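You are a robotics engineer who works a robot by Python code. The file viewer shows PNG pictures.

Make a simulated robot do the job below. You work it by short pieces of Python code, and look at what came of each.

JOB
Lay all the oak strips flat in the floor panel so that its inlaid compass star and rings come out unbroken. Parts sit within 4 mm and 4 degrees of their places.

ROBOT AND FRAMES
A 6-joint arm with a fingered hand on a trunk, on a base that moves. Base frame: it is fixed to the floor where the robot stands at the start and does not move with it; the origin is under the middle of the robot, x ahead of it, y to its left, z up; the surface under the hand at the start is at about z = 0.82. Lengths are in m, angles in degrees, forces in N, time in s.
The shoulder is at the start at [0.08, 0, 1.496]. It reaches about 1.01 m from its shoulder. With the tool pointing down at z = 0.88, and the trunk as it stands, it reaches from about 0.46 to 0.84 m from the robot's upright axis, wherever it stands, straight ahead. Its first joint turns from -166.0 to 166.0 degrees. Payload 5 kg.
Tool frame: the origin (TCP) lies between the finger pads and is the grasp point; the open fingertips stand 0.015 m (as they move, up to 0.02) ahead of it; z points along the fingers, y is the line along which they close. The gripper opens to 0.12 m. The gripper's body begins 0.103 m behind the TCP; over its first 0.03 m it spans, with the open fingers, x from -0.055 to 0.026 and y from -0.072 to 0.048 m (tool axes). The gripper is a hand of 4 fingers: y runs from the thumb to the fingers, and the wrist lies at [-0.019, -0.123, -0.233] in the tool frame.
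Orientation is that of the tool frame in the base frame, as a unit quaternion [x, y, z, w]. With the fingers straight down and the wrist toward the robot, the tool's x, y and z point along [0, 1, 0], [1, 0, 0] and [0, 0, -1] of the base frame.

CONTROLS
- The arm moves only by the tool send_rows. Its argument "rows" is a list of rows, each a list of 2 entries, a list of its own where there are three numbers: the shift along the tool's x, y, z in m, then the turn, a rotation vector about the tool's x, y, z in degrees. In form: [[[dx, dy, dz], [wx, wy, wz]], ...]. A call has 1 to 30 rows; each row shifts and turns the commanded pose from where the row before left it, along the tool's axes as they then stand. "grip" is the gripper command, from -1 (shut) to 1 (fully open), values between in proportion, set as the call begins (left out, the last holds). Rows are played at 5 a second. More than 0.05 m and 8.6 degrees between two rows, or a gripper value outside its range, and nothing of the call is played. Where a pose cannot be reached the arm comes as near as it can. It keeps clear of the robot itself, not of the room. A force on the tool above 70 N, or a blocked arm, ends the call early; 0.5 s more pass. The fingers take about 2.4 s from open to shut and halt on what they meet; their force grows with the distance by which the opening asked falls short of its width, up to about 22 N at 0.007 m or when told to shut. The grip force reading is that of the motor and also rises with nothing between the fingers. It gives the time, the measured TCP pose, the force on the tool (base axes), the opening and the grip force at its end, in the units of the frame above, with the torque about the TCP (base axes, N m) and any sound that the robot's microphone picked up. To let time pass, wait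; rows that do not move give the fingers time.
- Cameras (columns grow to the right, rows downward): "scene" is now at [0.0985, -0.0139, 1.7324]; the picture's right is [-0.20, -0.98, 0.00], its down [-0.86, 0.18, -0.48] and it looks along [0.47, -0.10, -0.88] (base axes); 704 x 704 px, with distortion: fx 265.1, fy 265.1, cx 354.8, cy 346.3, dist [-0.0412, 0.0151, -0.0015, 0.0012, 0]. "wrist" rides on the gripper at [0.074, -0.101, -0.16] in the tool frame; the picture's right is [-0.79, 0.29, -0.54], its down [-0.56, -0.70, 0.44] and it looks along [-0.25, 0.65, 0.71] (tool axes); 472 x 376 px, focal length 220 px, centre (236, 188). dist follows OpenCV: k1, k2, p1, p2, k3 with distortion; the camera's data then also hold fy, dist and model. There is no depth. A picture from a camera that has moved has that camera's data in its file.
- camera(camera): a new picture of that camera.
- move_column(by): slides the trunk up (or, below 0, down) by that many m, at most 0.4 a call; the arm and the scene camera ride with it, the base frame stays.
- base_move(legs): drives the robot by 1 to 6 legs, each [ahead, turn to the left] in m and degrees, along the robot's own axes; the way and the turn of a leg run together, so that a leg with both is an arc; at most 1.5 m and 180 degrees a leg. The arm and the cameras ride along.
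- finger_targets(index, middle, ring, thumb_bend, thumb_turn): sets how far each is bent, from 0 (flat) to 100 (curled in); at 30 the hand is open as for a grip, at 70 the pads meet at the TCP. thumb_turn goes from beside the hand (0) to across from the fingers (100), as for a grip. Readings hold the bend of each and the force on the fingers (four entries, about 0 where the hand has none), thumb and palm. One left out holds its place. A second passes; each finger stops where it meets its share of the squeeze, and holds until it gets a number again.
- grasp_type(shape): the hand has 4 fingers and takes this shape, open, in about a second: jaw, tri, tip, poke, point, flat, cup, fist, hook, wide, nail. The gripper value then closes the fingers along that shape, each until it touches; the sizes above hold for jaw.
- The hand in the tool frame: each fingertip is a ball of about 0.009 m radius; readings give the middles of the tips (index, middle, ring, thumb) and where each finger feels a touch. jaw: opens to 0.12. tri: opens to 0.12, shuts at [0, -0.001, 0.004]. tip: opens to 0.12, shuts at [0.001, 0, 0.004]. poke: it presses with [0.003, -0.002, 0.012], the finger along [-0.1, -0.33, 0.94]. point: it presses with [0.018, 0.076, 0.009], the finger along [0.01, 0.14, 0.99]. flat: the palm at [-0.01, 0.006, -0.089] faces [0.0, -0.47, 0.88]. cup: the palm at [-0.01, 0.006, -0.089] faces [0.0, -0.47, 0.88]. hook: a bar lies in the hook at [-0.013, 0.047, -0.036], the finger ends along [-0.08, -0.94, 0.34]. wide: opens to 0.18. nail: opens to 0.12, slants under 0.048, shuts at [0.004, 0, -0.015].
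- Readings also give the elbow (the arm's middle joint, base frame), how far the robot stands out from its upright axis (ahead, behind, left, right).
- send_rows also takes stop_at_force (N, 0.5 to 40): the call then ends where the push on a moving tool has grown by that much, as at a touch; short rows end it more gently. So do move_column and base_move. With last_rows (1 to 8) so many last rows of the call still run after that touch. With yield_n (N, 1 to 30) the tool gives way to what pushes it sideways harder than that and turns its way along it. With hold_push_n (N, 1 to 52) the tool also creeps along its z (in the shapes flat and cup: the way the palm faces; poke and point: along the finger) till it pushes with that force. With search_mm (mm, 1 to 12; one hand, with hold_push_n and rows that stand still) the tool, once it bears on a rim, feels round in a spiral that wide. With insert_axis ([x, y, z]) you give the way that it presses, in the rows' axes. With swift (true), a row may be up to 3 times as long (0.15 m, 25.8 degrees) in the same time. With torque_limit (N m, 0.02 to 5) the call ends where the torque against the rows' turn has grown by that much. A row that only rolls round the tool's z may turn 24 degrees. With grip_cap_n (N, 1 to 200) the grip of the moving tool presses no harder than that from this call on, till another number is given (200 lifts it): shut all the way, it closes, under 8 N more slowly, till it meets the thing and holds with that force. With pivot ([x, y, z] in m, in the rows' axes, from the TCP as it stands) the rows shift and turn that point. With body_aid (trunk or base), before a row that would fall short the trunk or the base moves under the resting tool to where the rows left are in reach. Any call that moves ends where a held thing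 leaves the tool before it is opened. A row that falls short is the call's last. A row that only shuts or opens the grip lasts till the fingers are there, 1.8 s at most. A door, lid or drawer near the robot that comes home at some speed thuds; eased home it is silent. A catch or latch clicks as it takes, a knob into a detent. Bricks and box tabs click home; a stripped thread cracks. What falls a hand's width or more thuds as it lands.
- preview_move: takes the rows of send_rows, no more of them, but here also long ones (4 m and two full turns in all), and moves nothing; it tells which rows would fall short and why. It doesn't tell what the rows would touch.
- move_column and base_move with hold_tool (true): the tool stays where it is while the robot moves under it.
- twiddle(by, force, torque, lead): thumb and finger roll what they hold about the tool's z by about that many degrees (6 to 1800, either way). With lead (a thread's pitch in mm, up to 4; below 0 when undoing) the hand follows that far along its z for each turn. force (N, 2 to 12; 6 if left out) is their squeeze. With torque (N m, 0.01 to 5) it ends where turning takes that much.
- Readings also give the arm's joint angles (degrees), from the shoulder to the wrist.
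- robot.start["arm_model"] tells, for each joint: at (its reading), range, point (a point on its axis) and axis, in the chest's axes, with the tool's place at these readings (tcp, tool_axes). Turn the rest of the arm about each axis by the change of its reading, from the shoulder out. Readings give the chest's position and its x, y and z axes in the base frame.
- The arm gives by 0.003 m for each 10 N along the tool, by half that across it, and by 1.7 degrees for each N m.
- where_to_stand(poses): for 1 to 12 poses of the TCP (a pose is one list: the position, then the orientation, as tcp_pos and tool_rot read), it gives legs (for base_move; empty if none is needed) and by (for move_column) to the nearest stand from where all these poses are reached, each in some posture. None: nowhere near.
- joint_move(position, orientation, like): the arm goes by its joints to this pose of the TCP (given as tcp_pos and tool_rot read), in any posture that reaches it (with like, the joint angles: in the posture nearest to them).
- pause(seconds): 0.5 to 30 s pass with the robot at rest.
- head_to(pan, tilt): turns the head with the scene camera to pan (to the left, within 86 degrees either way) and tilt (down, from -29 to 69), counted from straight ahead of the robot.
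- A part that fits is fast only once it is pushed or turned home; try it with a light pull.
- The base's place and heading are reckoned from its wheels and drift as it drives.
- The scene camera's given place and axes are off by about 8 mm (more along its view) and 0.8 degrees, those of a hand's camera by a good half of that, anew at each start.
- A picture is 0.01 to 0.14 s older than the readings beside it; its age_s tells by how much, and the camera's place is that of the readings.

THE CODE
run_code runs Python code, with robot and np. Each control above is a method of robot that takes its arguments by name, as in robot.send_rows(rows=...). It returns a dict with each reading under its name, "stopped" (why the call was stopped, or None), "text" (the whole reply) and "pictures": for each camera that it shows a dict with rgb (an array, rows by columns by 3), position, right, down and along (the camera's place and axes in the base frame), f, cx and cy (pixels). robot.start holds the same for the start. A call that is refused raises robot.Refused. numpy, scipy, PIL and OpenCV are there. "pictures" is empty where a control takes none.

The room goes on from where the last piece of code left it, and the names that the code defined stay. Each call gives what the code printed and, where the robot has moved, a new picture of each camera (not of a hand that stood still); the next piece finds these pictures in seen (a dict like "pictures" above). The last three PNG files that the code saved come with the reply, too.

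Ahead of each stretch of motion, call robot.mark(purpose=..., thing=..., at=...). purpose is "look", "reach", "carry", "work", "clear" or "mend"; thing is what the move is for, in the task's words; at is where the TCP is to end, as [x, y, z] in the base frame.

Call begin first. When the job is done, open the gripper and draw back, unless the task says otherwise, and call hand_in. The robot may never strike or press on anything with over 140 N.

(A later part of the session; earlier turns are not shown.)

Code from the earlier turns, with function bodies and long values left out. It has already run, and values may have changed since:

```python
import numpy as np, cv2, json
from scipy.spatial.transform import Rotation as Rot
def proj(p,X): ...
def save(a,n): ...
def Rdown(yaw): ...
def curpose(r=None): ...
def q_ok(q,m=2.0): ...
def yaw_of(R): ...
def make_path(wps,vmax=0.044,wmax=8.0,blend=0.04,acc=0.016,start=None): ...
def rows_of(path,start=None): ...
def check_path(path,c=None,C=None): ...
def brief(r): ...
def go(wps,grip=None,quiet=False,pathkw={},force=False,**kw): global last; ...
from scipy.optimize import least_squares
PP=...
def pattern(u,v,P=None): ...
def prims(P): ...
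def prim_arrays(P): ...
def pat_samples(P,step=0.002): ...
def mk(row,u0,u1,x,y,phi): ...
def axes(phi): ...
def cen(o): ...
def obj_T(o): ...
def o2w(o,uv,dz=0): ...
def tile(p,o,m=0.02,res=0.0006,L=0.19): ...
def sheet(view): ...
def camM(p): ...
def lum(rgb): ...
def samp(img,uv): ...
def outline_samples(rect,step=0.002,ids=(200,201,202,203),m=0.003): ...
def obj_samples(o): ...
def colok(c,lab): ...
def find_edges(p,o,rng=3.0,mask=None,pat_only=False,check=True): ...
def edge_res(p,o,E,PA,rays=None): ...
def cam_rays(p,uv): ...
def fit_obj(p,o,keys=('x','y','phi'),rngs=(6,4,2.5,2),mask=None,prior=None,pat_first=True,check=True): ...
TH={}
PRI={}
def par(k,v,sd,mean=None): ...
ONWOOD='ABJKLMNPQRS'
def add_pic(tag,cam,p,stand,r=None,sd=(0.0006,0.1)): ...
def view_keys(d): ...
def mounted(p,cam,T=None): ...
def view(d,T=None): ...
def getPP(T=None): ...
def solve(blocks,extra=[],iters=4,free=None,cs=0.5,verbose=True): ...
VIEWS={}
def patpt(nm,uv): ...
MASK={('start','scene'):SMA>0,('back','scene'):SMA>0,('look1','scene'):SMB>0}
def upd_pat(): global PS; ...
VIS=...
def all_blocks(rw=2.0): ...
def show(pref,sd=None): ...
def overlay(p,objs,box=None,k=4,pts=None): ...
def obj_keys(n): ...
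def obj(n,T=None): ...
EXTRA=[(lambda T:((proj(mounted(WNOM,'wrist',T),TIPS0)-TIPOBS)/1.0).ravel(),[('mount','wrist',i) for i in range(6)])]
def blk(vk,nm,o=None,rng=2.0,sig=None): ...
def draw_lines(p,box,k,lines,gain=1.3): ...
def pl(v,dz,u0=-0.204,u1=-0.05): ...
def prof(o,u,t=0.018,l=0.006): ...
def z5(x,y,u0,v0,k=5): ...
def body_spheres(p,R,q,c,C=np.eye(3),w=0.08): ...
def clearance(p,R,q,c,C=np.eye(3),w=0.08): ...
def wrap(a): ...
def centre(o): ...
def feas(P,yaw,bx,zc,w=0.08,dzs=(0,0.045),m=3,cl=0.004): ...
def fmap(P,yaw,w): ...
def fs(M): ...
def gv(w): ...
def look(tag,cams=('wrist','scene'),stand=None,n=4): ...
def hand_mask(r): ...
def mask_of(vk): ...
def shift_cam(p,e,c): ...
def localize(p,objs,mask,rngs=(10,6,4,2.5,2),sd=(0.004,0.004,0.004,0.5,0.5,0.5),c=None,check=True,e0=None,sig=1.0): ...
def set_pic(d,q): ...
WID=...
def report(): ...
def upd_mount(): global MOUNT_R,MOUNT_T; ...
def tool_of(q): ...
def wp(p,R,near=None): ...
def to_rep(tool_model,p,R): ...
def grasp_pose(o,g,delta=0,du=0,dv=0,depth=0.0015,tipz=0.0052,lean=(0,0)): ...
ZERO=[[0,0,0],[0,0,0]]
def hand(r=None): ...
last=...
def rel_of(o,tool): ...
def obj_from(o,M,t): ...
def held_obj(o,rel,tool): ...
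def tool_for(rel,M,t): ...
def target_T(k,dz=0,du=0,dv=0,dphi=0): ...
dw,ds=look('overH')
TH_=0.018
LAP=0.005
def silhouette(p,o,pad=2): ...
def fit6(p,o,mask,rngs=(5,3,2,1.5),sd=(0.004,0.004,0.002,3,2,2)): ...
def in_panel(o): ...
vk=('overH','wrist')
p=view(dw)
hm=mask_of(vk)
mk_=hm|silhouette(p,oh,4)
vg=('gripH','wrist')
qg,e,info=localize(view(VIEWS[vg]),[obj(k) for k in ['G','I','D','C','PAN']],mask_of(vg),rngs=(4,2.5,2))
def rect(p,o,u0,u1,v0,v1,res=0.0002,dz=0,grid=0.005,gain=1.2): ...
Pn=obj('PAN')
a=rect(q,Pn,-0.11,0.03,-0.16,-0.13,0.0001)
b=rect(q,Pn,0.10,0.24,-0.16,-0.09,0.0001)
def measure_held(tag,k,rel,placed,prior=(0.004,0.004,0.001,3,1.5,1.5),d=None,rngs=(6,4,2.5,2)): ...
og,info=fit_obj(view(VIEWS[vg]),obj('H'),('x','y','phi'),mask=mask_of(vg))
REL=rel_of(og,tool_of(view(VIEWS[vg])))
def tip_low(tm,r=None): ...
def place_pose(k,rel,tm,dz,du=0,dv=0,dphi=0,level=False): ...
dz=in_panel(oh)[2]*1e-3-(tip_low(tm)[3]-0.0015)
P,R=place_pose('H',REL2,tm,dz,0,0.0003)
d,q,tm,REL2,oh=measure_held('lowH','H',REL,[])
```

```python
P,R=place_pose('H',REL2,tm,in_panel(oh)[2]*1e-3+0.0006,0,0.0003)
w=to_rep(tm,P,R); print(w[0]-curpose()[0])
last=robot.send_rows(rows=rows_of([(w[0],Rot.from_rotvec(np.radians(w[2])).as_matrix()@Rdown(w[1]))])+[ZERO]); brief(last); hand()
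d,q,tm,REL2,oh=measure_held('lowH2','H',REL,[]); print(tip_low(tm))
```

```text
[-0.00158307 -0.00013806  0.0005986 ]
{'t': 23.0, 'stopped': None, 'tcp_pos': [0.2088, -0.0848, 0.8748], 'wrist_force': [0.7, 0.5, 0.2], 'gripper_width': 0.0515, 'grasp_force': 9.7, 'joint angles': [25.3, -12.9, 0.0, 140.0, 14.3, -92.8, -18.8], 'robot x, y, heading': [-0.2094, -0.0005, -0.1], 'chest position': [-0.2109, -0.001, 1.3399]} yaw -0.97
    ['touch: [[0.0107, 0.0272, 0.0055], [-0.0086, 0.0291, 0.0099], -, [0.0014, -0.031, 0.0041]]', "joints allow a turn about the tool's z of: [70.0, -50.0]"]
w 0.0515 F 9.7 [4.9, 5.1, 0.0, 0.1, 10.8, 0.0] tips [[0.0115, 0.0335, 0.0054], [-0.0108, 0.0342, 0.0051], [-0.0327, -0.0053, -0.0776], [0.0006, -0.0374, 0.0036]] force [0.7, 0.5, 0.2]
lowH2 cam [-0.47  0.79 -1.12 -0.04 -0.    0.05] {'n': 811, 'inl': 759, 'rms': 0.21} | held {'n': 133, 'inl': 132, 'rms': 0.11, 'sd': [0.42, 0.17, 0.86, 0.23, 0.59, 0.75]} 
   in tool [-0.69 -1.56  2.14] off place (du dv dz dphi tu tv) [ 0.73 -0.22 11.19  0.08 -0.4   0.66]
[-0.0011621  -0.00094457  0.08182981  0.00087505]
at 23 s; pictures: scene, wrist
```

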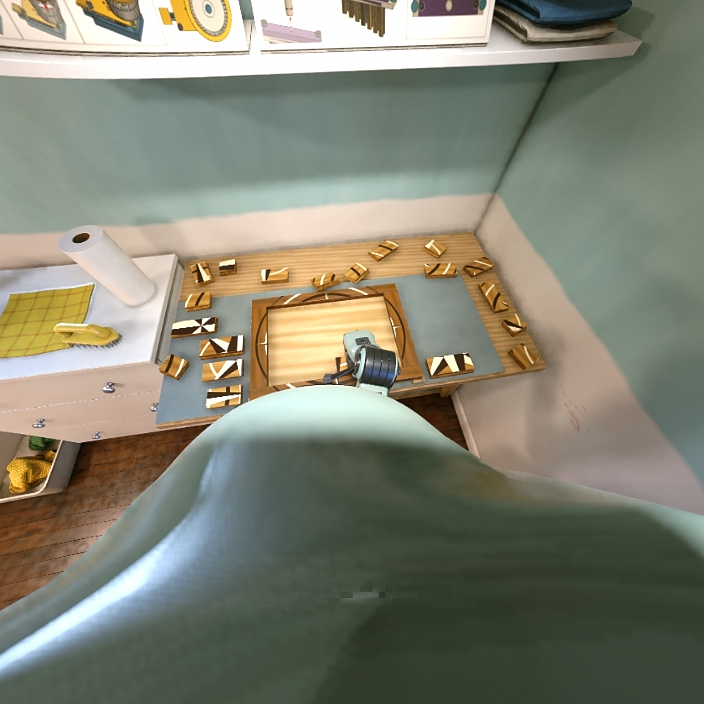

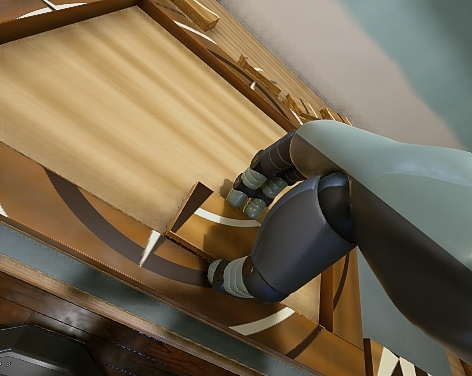

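```python
def set_obj(k,o):
    for a in('x','y','phi'): TH[(k,a)]=float(o[a]); PRI[(k,a)]=(float(o[a]),PRI[(k,a)][1])
    TH[(k,'dz')]=float(o['z'])-TH[('zmat',)]-(TH[('dzwood',)] if k in ONWOOD else 0)
    TH[(k,'tu')],TH[(k,'tv')]=o.get('tilt',(0,0))
    for vk in VIS: VIS[vk]=VIS[vk].replace(k,'')
def nominal(k,du=0,dv=0): return obj_from(obj(k),*target_T(k,0,du,dv))
def measure_laid(tag,k,placed,d=None,guess=None,refit=()):
    d=d or look(tag,('wrist',))[0]; vk=(d['tag'],'wrist'); p=view(d); hm=hand_mask(d['r']); MASK[vk]=hm
    q,e,i1=localize(p,[obj('PAN')]+[obj(n) for n in placed if n not in refit],hm,rngs=(6,4,2.5,2),sd=(0.002,0.002,0.001,0.12,0.12,0.3)); set_pic(d,q)
    out={}
    for n in [k]+list(refit):
        g=guess if(guess and n==k) else(nominal(n) if n==k else obj(n))
        o,i2=fit_obj(q,g,mask=hm,rngs=(4,2.5,2,1.5)); o6,i3=fit6(q,o,hm,rngs=(2.5,2,1.5),sd=(0.004,0.004,0.004,3,5,5))
        print(tag,n,'flat',in_panel(o)[[0,1,3]],i2,'| free',in_panel(o6),i3.get('sd')); out[n]=o
    print('   cam',(e*[1e3,1e3,1e3,1,1,1]).round(2),i1)
    return d,q,out
robot.mark(purpose='clear',thing='oak strip for the near row',at=[float(x) for x in curpose()[0]])
last=robot.send_rows(rows=[ZERO],grip=gv(0.068)); brief(last); hand()
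d,q,out=measure_laid('laidH','H',[])
save(overlay(q,[out['H'],obj('PAN')],box=(100,360,140,376),k=6),'a.png')
```

```text
{'t': 24.6, 'stopped': None, 'tcp_pos': [0.2088, -0.0846, 0.8747], 'wrist_force': [0.1, -0.1, 0.5], 'gripper_width': 0.0676, 'grasp_force': 0.0, 'joint angles': [25.3, -13.0, 0.0, 140.0, 14.3, -92.7, -18.8], 'robot x, y, heading': [-0.2094, -0.0005, -0.1], 'chest position': [-0.2109, -0.0011, 1.3399]} yaw -0.97
    ['mean force: [0.11, -0.07, 0.43]', "joints allow a turn about the tool's z of: [70.0, -50.0]"]
w 0.0676 F 0.0 [0.0, 0.0, 0.0, 0.0, 0.1, 0.1] tips [[0.0105, 0.0431, 0.0051], [-0.0111, 0.0423, 0.0049], [-0.0326, -0.008, -0.0649], [0.0004, -0.0447, 0.0028]] force [0.1, -0.1, 0.5]
laidH H flat [ 0.39  2.86 -0.97] {'n': 125, 'inl': 97, 'rms': 0.43} | free [-0.4   1.54  3.5   0.61 -8.29  0.46] [0.75, 0.26, 1.56, 0.23, 0.68, 0.61]
   cam [-0.54  0.84 -1.05 -0.05 -0.01  0.05] {'n': 808, 'inl': 751, 'rms': 0.21}
at 25 s; pictures: scene, wrist, a.png
```

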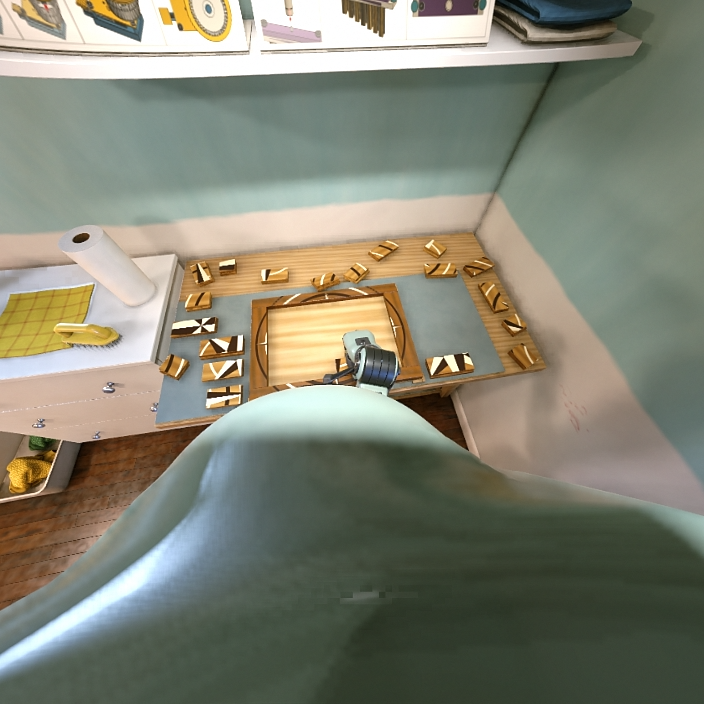

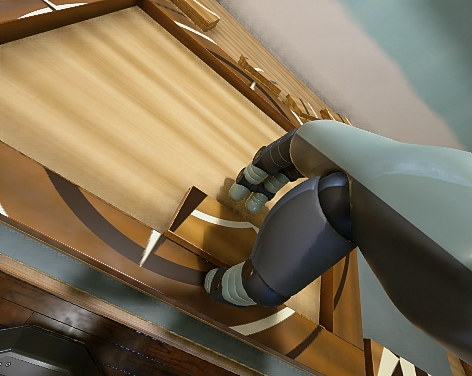

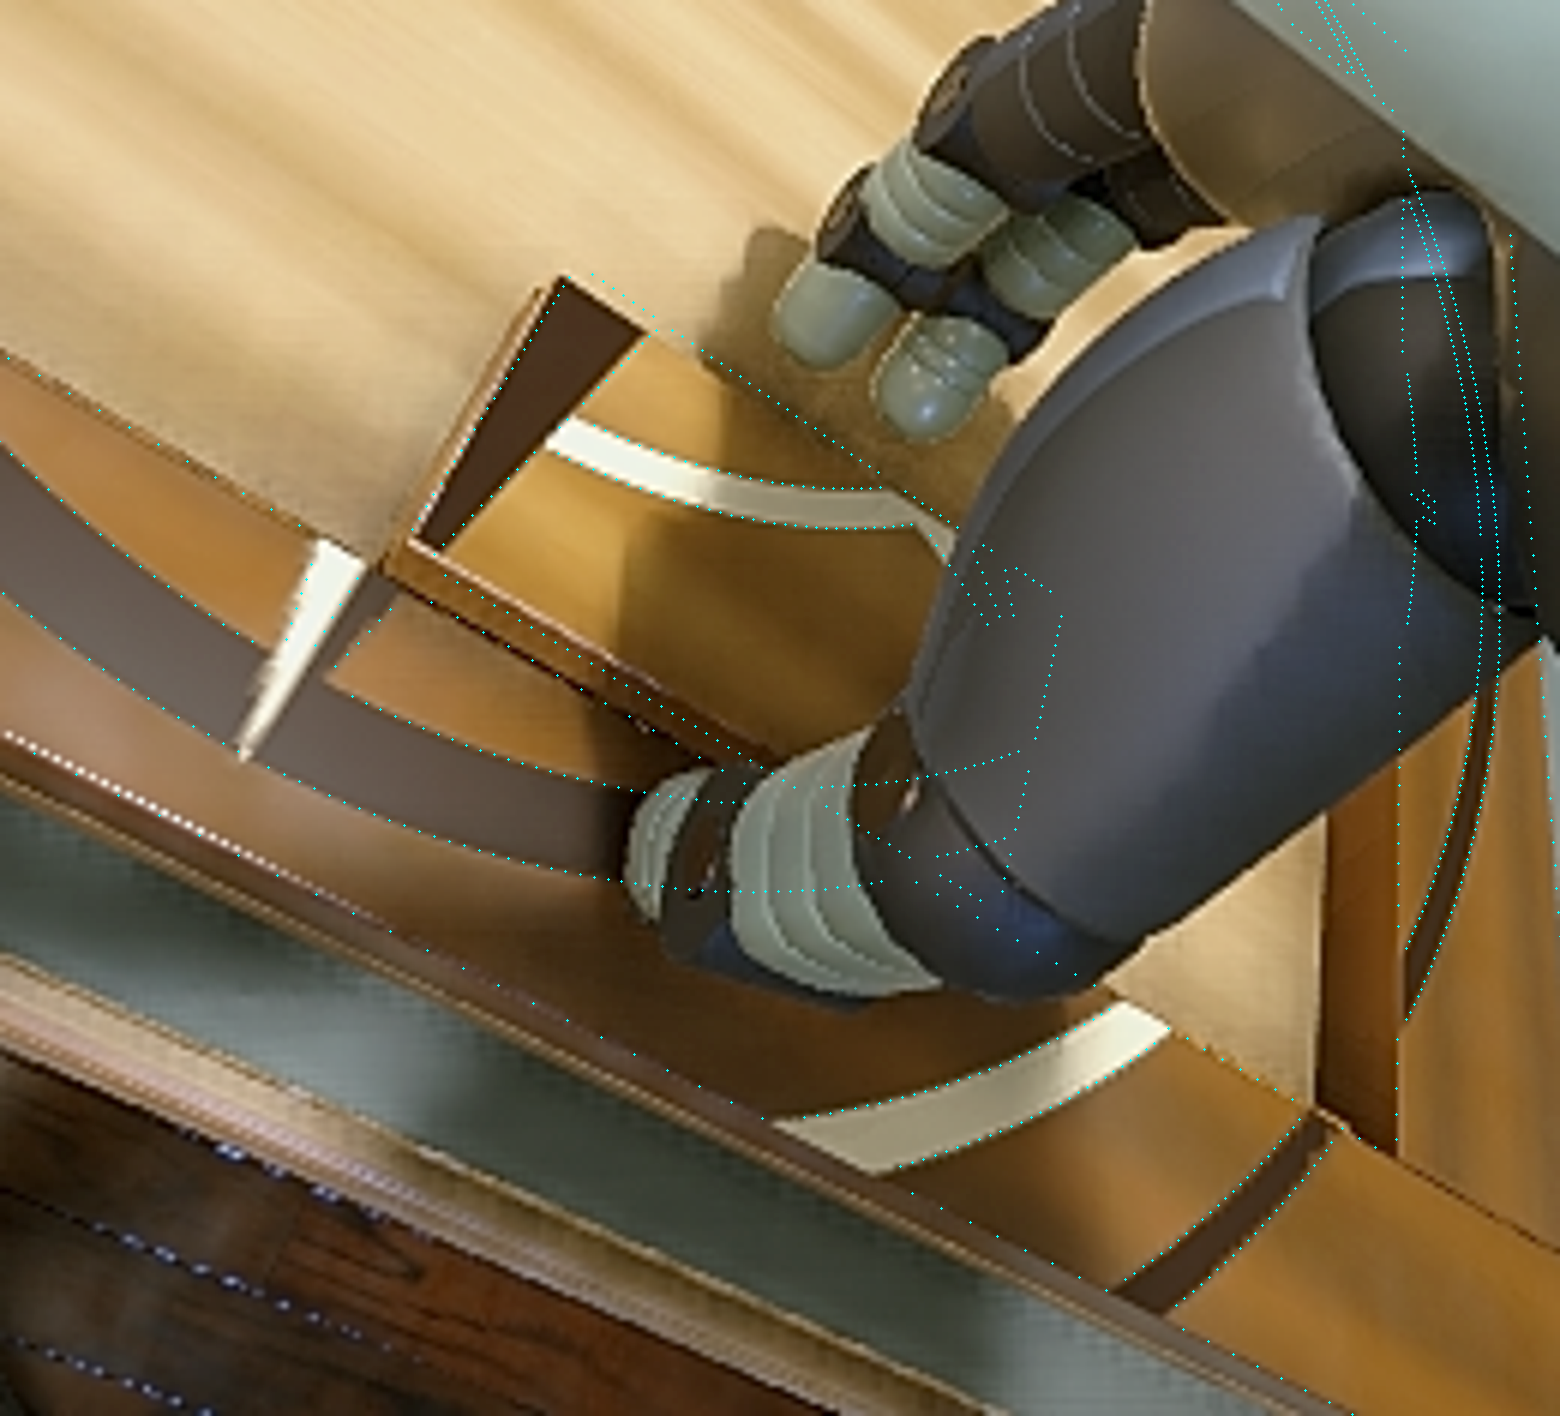

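```python
tm=tool_of(q); Mp,tp=obj_T(obj('PAN'))
o6,i3=fit6(q,out['H'],hand_mask(last),rngs=(3,2.5,2,1.5),sd=(0.004,0.004,0.004,3,8,5)); print(in_panel(o6),i3)
edge=Mp.T@(o2w(o6,np.array([0.056,o6['v0']]))-tp); th=Mp.T@(tm[1]@np.array(last['fingertips'][3])+tm[0]-tp); print('edge',edge.round(4),'thumb',th.round(4))
gap=edge[1]-th[1]-np.sqrt(0.0088**2-(th[2]-edge[2])**2); print(gap)
def shift_rows(steps,tm):
    """steps: shifts in panel axes (u,v,z)"""
    Mp,_=obj_T(obj('PAN')); return [[list(map(float,tm[1].T@Mp@np.array(x,float))),[0,0,0]] for x in steps]
robot.mark(purpose='mend',thing='oak strip caught on the frame',at=[float(x) for x in curpose()[0]+[gap+0.002,0,0]])
last=robot.send_rows(rows=shift_rows([[0,gap/2,0.001],[0,gap/2,0],[0,0.001,0],[0,0.001,0]],tm)+[ZERO]); brief(last); hand()
d,q,out=measure_laid('laidH2','H',[])
save(overlay(q,[out['H'],obj('PAN')],box=(100,360,140,376),k=6),'a.png')
```

```text
[-0.41  1.54  3.52  0.61 -8.3   0.46] {'n': 158, 'inl': 158, 'rms': 0.15, 'sd': [0.75, 0.26, 1.56, 0.23, 0.68, 0.61]}
edge [ 0.0559 -0.1404  0.0076] thumb [ 0.0558 -0.1576  0.0105]
0.008883758233168847
{'t': 25.8, 'stopped': None, 'tcp_pos': [0.2223, -0.0859, 0.8754], 'wrist_force': [0.0, -0.1, -0.4], 'gripper_width': 0.0673, 'grasp_force': 0.1, 'joint angles': [24.2, -11.4, 0.0, 138.8, 13.7, -92.9, -17.9], 'robot x, y, heading': [-0.2094, -0.0005, -0.1], 'chest position': [-0.2108, -0.0011, 1.3399]} yaw -0.97
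    ["joints allow a turn about the tool's z of: [70.0, -50.0]"]
w 0.0673 F 0.1 [0.0, 0.0, 0.0, 0.0, 0.0, 0.1] tips [[0.0105, 0.0431, 0.0051], [-0.0111, 0.0423, 0.0049], [-0.0321, -0.0077, -0.0644], [0.0001, -0.0445, 0.0036]] force [0.0, -0.1, -0.4]
laidH2 H flat [-0.76  1.97 -0.43] {'n': 152, 'inl': 152, 'rms': 0.11} | free [-0.63  2.37 -0.96 -0.47  0.51  0.13] [0.59, 0.22, 1.48, 0.22, 0.94, 0.83]
   cam [ 0.77  0.4  -0.45 -0.08  0.02  0.15] {'n': 847, 'inl': 800, 'rms': 0.21}
at 26 s; pictures: scene, wrist, a.png
```

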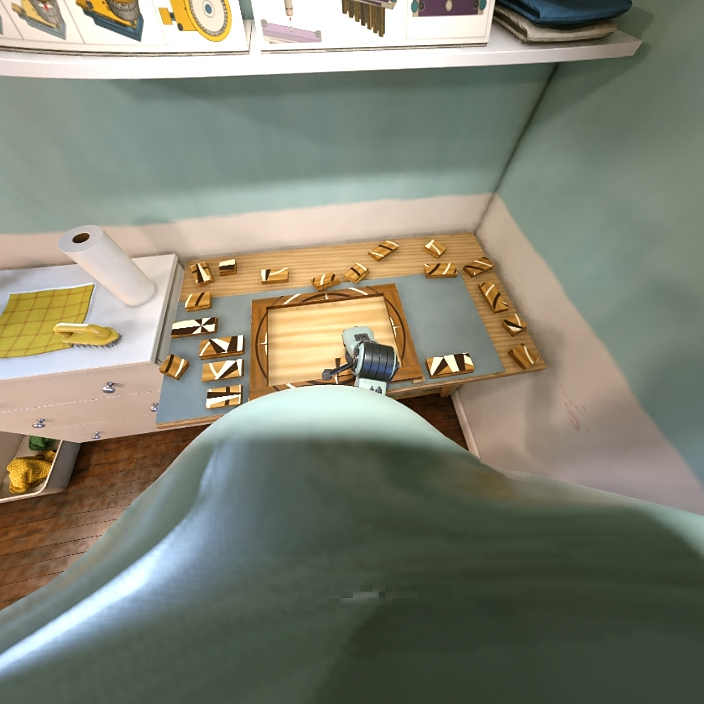

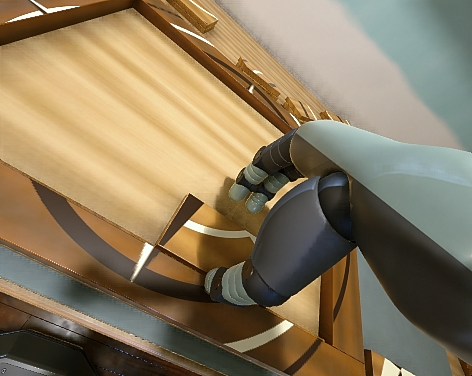

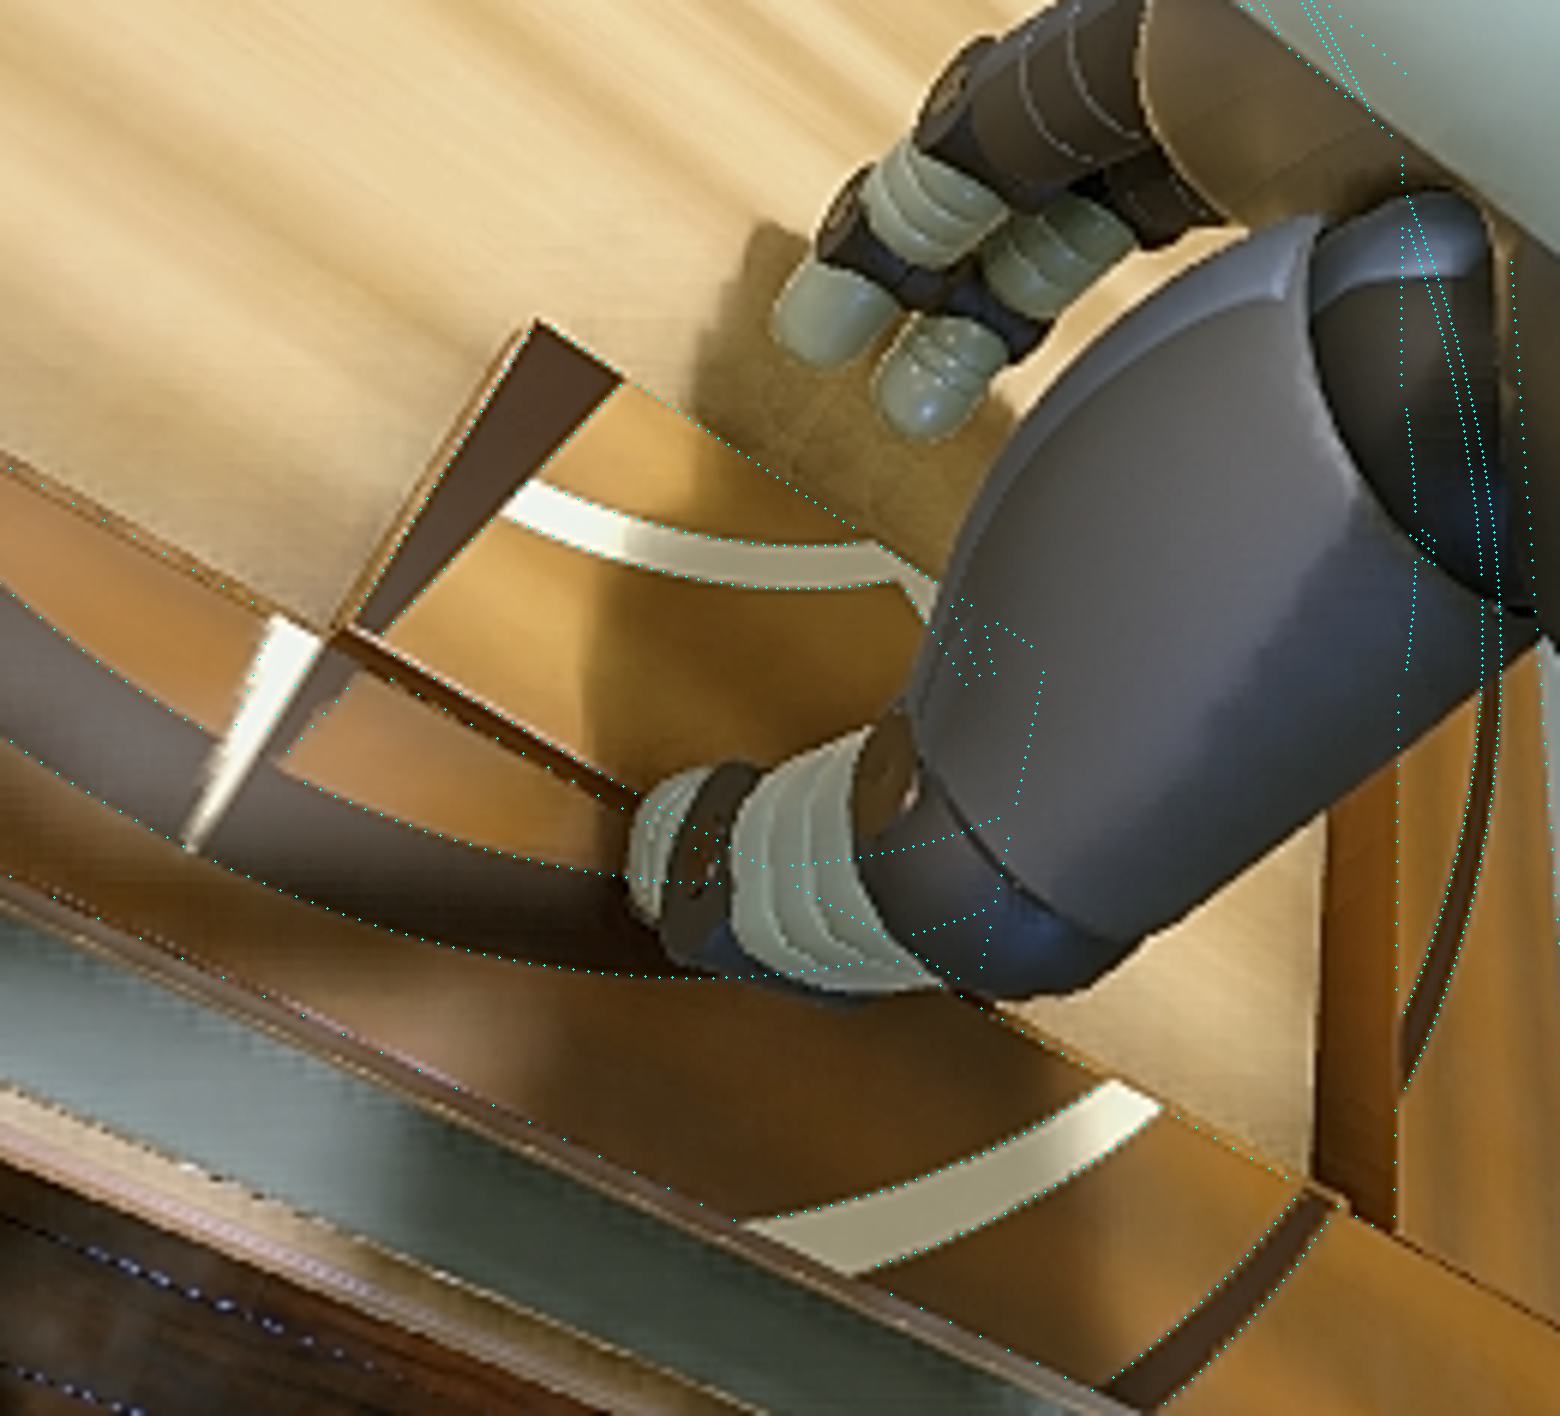

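```python
set_obj('H',out['H']); PLACED=['H']
def pan_pose(u,v,z,yaw=0):
    Mp,tp=obj_T(obj('PAN')); return tp+Mp@np.array([u,v,z]),Rdown(TH[('PAN','phi')]+yaw)
def pan_of(p):
    Mp,tp=obj_T(obj('PAN')); return Mp.T@(np.array(p)-tp)
tm=tool_of(q); print(pan_of(tm[0]))
cH=pan_of(centre(obj('H'))); print(cH)
robot.mark(purpose='work',thing='oak strip: slide it home',at=[float(x) for x in pan_pose(cH[0],cH[1],0.013)[0]])
w=to_rep(tm,*pan_pose(cH[0]+0.002,cH[1]+0.002,0.0175))
rows=rows_of(make_path([w],acc=0.002))
last=robot.send_rows(rows=rows+[ZERO]*(5-len(rows)),grip=gv(0.018)); brief(last); hand()
last=robot.send_rows(rows=[[[0,0,0.0015],[0,0,0]]]*6,stop_at_force=3); brief(last); hand()
```

```text
[ 0.05563799 -0.10166987  0.01386774]
[ 0.05548548 -0.11217428  0.        ]
{'t': 27.3, 'stopped': None, 'tcp_pos': [0.212, -0.087, 0.8806], 'wrist_force': [-0.7, -0.4, -0.8], 'gripper_width': 0.019, 'grasp_force': 0.0, 'joint angles': [25.4, -12.1, 0.0, 140.4, 14.1, -93.9, -18.2], 'robot x, y, heading': [-0.2094, -0.0005, -0.1], 'chest position': [-0.2109, -0.0011, 1.3399]} yaw -1.62
    ["joints allow a turn about the tool's z of: [70.0, -40.0]"]
w 0.019 F 0.0 [0.0, 0.0, 0.1, 0.0, 0.0, 0.0] tips [[0.0106, 0.0169, 0.004], [-0.0109, 0.0164, 0.0041], [-0.033, -0.0083, -0.0654], [0.0007, -0.0191, 0.0034]] force [-0.7, -0.4, -0.8]
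{'t': 28.8, 'stopped': "stopped in row 5: the force on the tool changed by as much as was asked; the commanded pose now lies on the row's line, as far along as the tool got", 'tcp_pos': [0.211, -0.0867, 0.8758], 'wrist_force': [0.4, 0.5, -0.2], 'gripper_width': 0.0185, 'grasp_force': 0.2, 'joint angles': [25.3, -12.8, 0.0, 140.1, 14.0, -92.9, -18.4], 'robot x, y, heading': [-0.2094, -0.0005, -0.1], 'chest position': [-0.211, -0.0011, 1.3399]} yaw -1.62
    ['touch: [-, -, -, [0.0051, -0.0232, 0.0162]]', "joints allow a turn about the tool's z of: [70.0, -50.0]", "stopped in row 5: the force on the tool changed by as much as was asked; the commanded pose now lies on the row's line, as far along as the tool got"]
w 0.0185 F 0.2 [0.0, 0.0, 0.1, 0.0, 0.5, 0.0] tips [[0.0109, 0.018, 0.005], [-0.0112, 0.0177, 0.0036], [-0.0334, -0.0081, -0.065], [-0.0002, -0.0187, 0.0041]] force [0.4, 0.5, -0.2]
at 29 s; pictures: scene, wrist
```

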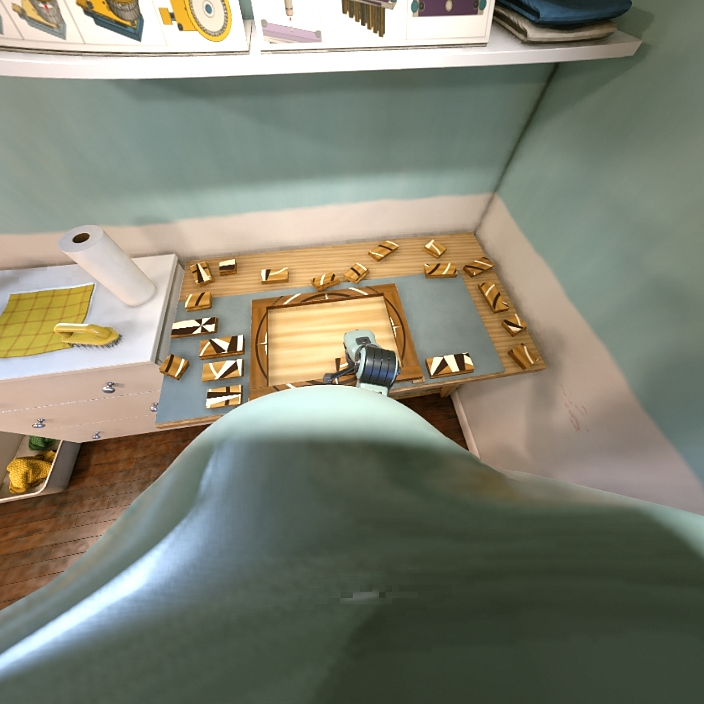

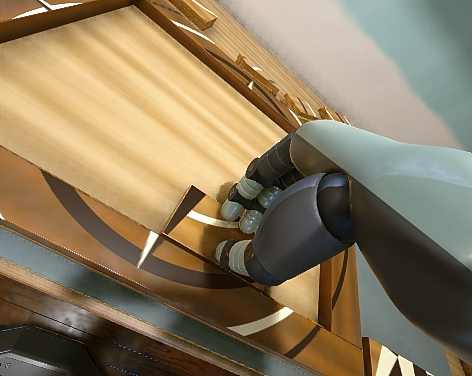

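```python
tm=(tm[0],Rdown(TH[('PAN','phi')]))
last=robot.send_rows(rows=[ZERO]*4+shift_rows([[-0.0007,-0.0013,0]]*4,tm)+[ZERO],hold_push_n=5); brief(last); hand()
d,q,out=measure_laid('dragH','H',[],guess=obj('H')); print(pan_of(tool_of(q)[0]))
```

```text
{'t': 31.1, 'stopped': None, 'tcp_pos': [0.2063, -0.0829, 0.875], 'wrist_force': [1.7, -1.2, 6.1], 'gripper_width': 0.018, 'grasp_force': 0.0, 'joint angles': [25.1, -13.7, 0.0, 140.7, 13.9, -92.5, -18.3], 'robot x, y, heading': [-0.2094, -0.0005, -0.1], 'chest position': [-0.211, -0.0011, 1.3399]} yaw -1.62
    ['touch: [[0.0071, 0.0193, 0.0148], -, -, [0.0046, -0.0214, 0.0146]]', "joints allow a turn about the tool's z of: [70.0, -50.0]"]
w 0.018 F 0.0 [0.8, 0.0, 0.0, 0.0, 5.5, 0.0] tips [[0.0109, 0.018, 0.005], [-0.0112, 0.0177, 0.0036], [-0.0334, -0.0081, -0.065], [-0.0008, -0.0181, 0.0039]] force [1.7, -1.2, 6.1]
dragH H flat [-0.89  1.73 -0.44] {'n': 108, 'inl': 108, 'rms': 0.15} | free [-0.63  2.66 -1.52 -0.44  1.04 -0.3 ] [1.35, 0.4, 2.55, 0.28, 1.43, 1.19]
   cam [ 0.06  1.13 -0.25  0.01 -0.01  0.  ] {'n': 882, 'inl': 841, 'rms': 0.21}
[ 0.05437809 -0.11647387  0.01388049]
at 31 s; pictures: scene, wrist
```

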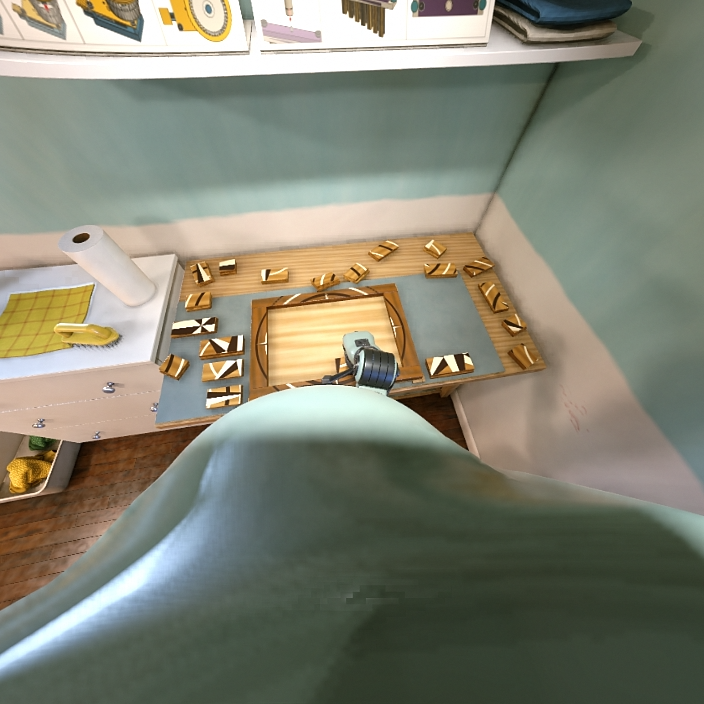

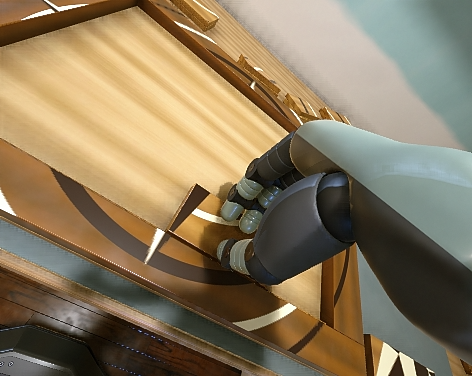

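```python
set_obj('H',out['H']); tm=tool_of(q)
def tiltR(R,ax,ay=0): return R@Rot.from_rotvec(np.radians([ax,ay,0])).as_matrix()
P1,R1=pan_pose(0.056,-0.114,0.019); P2,R2=pan_pose(0.056,-0.114,0.0115)
robot.mark(purpose='work',thing='oak strip: push it home',at=[float(x) for x in pan_pose(0.052,-0.122,0.0115)[0]])
w1=to_rep(tm,P1,tiltR(R1,5)); w2=to_rep(tm,P2,tiltR(R2,7))
p0,R0=curpose(); pa=make_path([(p0+[0,0,0.004],yaw_of(R0)),w1],acc=0.003,blend=0.002); pa+=[pa[-1]]*(6-len(pa)); pb=make_path([w2],acc=0.003,start=pa[-1])
print(check_path(pa+pb))
last=robot.send_rows(rows=rows_of(pa+pb),grip=gv(0.07)); brief(last); hand()
tm=(P2,tiltR(R2,7))
last=robot.send_rows(rows=shift_rows([[0,-0.0015,0]]*2+[[-0.001,-0.0012,0]]*4,tm),stop_at_force=3); brief(last); hand()
d,q,out=measure_laid('pushH','H',[],guess=obj('H')); print(pan_of(tool_of(q)[0]))
save(overlay(q,[out['H'],obj('PAN')],box=(100,360,140,376),k=6),'a.png')
```

```text
[]
{'t': 33.5, 'stopped': None, 'tcp_pos': [0.2077, -0.085, 0.8706], 'wrist_force': [0.7, -0.1, 1.3], 'gripper_width': 0.0676, 'grasp_force': 0.0, 'joint angles': [22.9, -8.9, 0.0, 138.2, 10.9, -100.5, -16.8], 'robot x, y, heading': [-0.2094, -0.0005, -0.1], 'chest position': [-0.2109, -0.0011, 1.3399]} yaw -1.30
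    ["joints allow a turn about the tool's z of: [60.0, -30.0]"]
w 0.0676 F 0.0 [0.0, 0.0, 0.0, 0.0, 0.1, 0.1] tips [[0.0104, 0.0438, 0.0056], [-0.0115, 0.0446, 0.0045], [-0.0334, -0.0081, -0.065], [0.0002, -0.0446, 0.0035]] force [0.7, -0.1, 1.3]
{'t': 35.1, 'stopped': None, 'tcp_pos': [0.2013, -0.0801, 0.872], 'wrist_force': [1.7, -0.7, 0.4], 'gripper_width': 0.0685, 'grasp_force': 0.0, 'joint angles': [22.5, -10.1, 0.0, 139.4, 10.7, -100.3, -16.4], 'robot x, y, heading': [-0.2094, -0.0005, -0.1], 'chest position': [-0.2107, -0.0012, 1.3399]} yaw -1.30
    ['touch: [[0.0118, 0.0371, 0.0067], [-0.011, 0.0368, 0.0067], -, -]', "joints allow a turn about the tool's z of: [60.0, -30.0]"]
w 0.0685 F 0.0 [0.8, 0.6, 0.1, 0.0, 0.0, 0.1] tips [[0.0104, 0.0438, 0.0056], [-0.0113, 0.0443, 0.0037], [-0.0334, -0.0081, -0.065], [0.0002, -0.0446, 0.0035]] force [1.7, -0.7, 0.4]
pushH H flat [-1.63 -0.63  0.15] {'n': 148, 'inl': 147, 'rms': 0.14} | free [-1.48 -0.22 -0.94  0.12  0.04  0.  ] [0.64, 0.27, 1.66, 0.23, 0.95, 0.9]
   cam [-0.18  0.78 -0.6  -0.02 -0.08 -0.01] {'n': 750, 'inl': 700, 'rms': 0.18}
[ 0.05130178 -0.12220346  0.01014816]
at 35 s; pictures: scene, wrist, a.png
```

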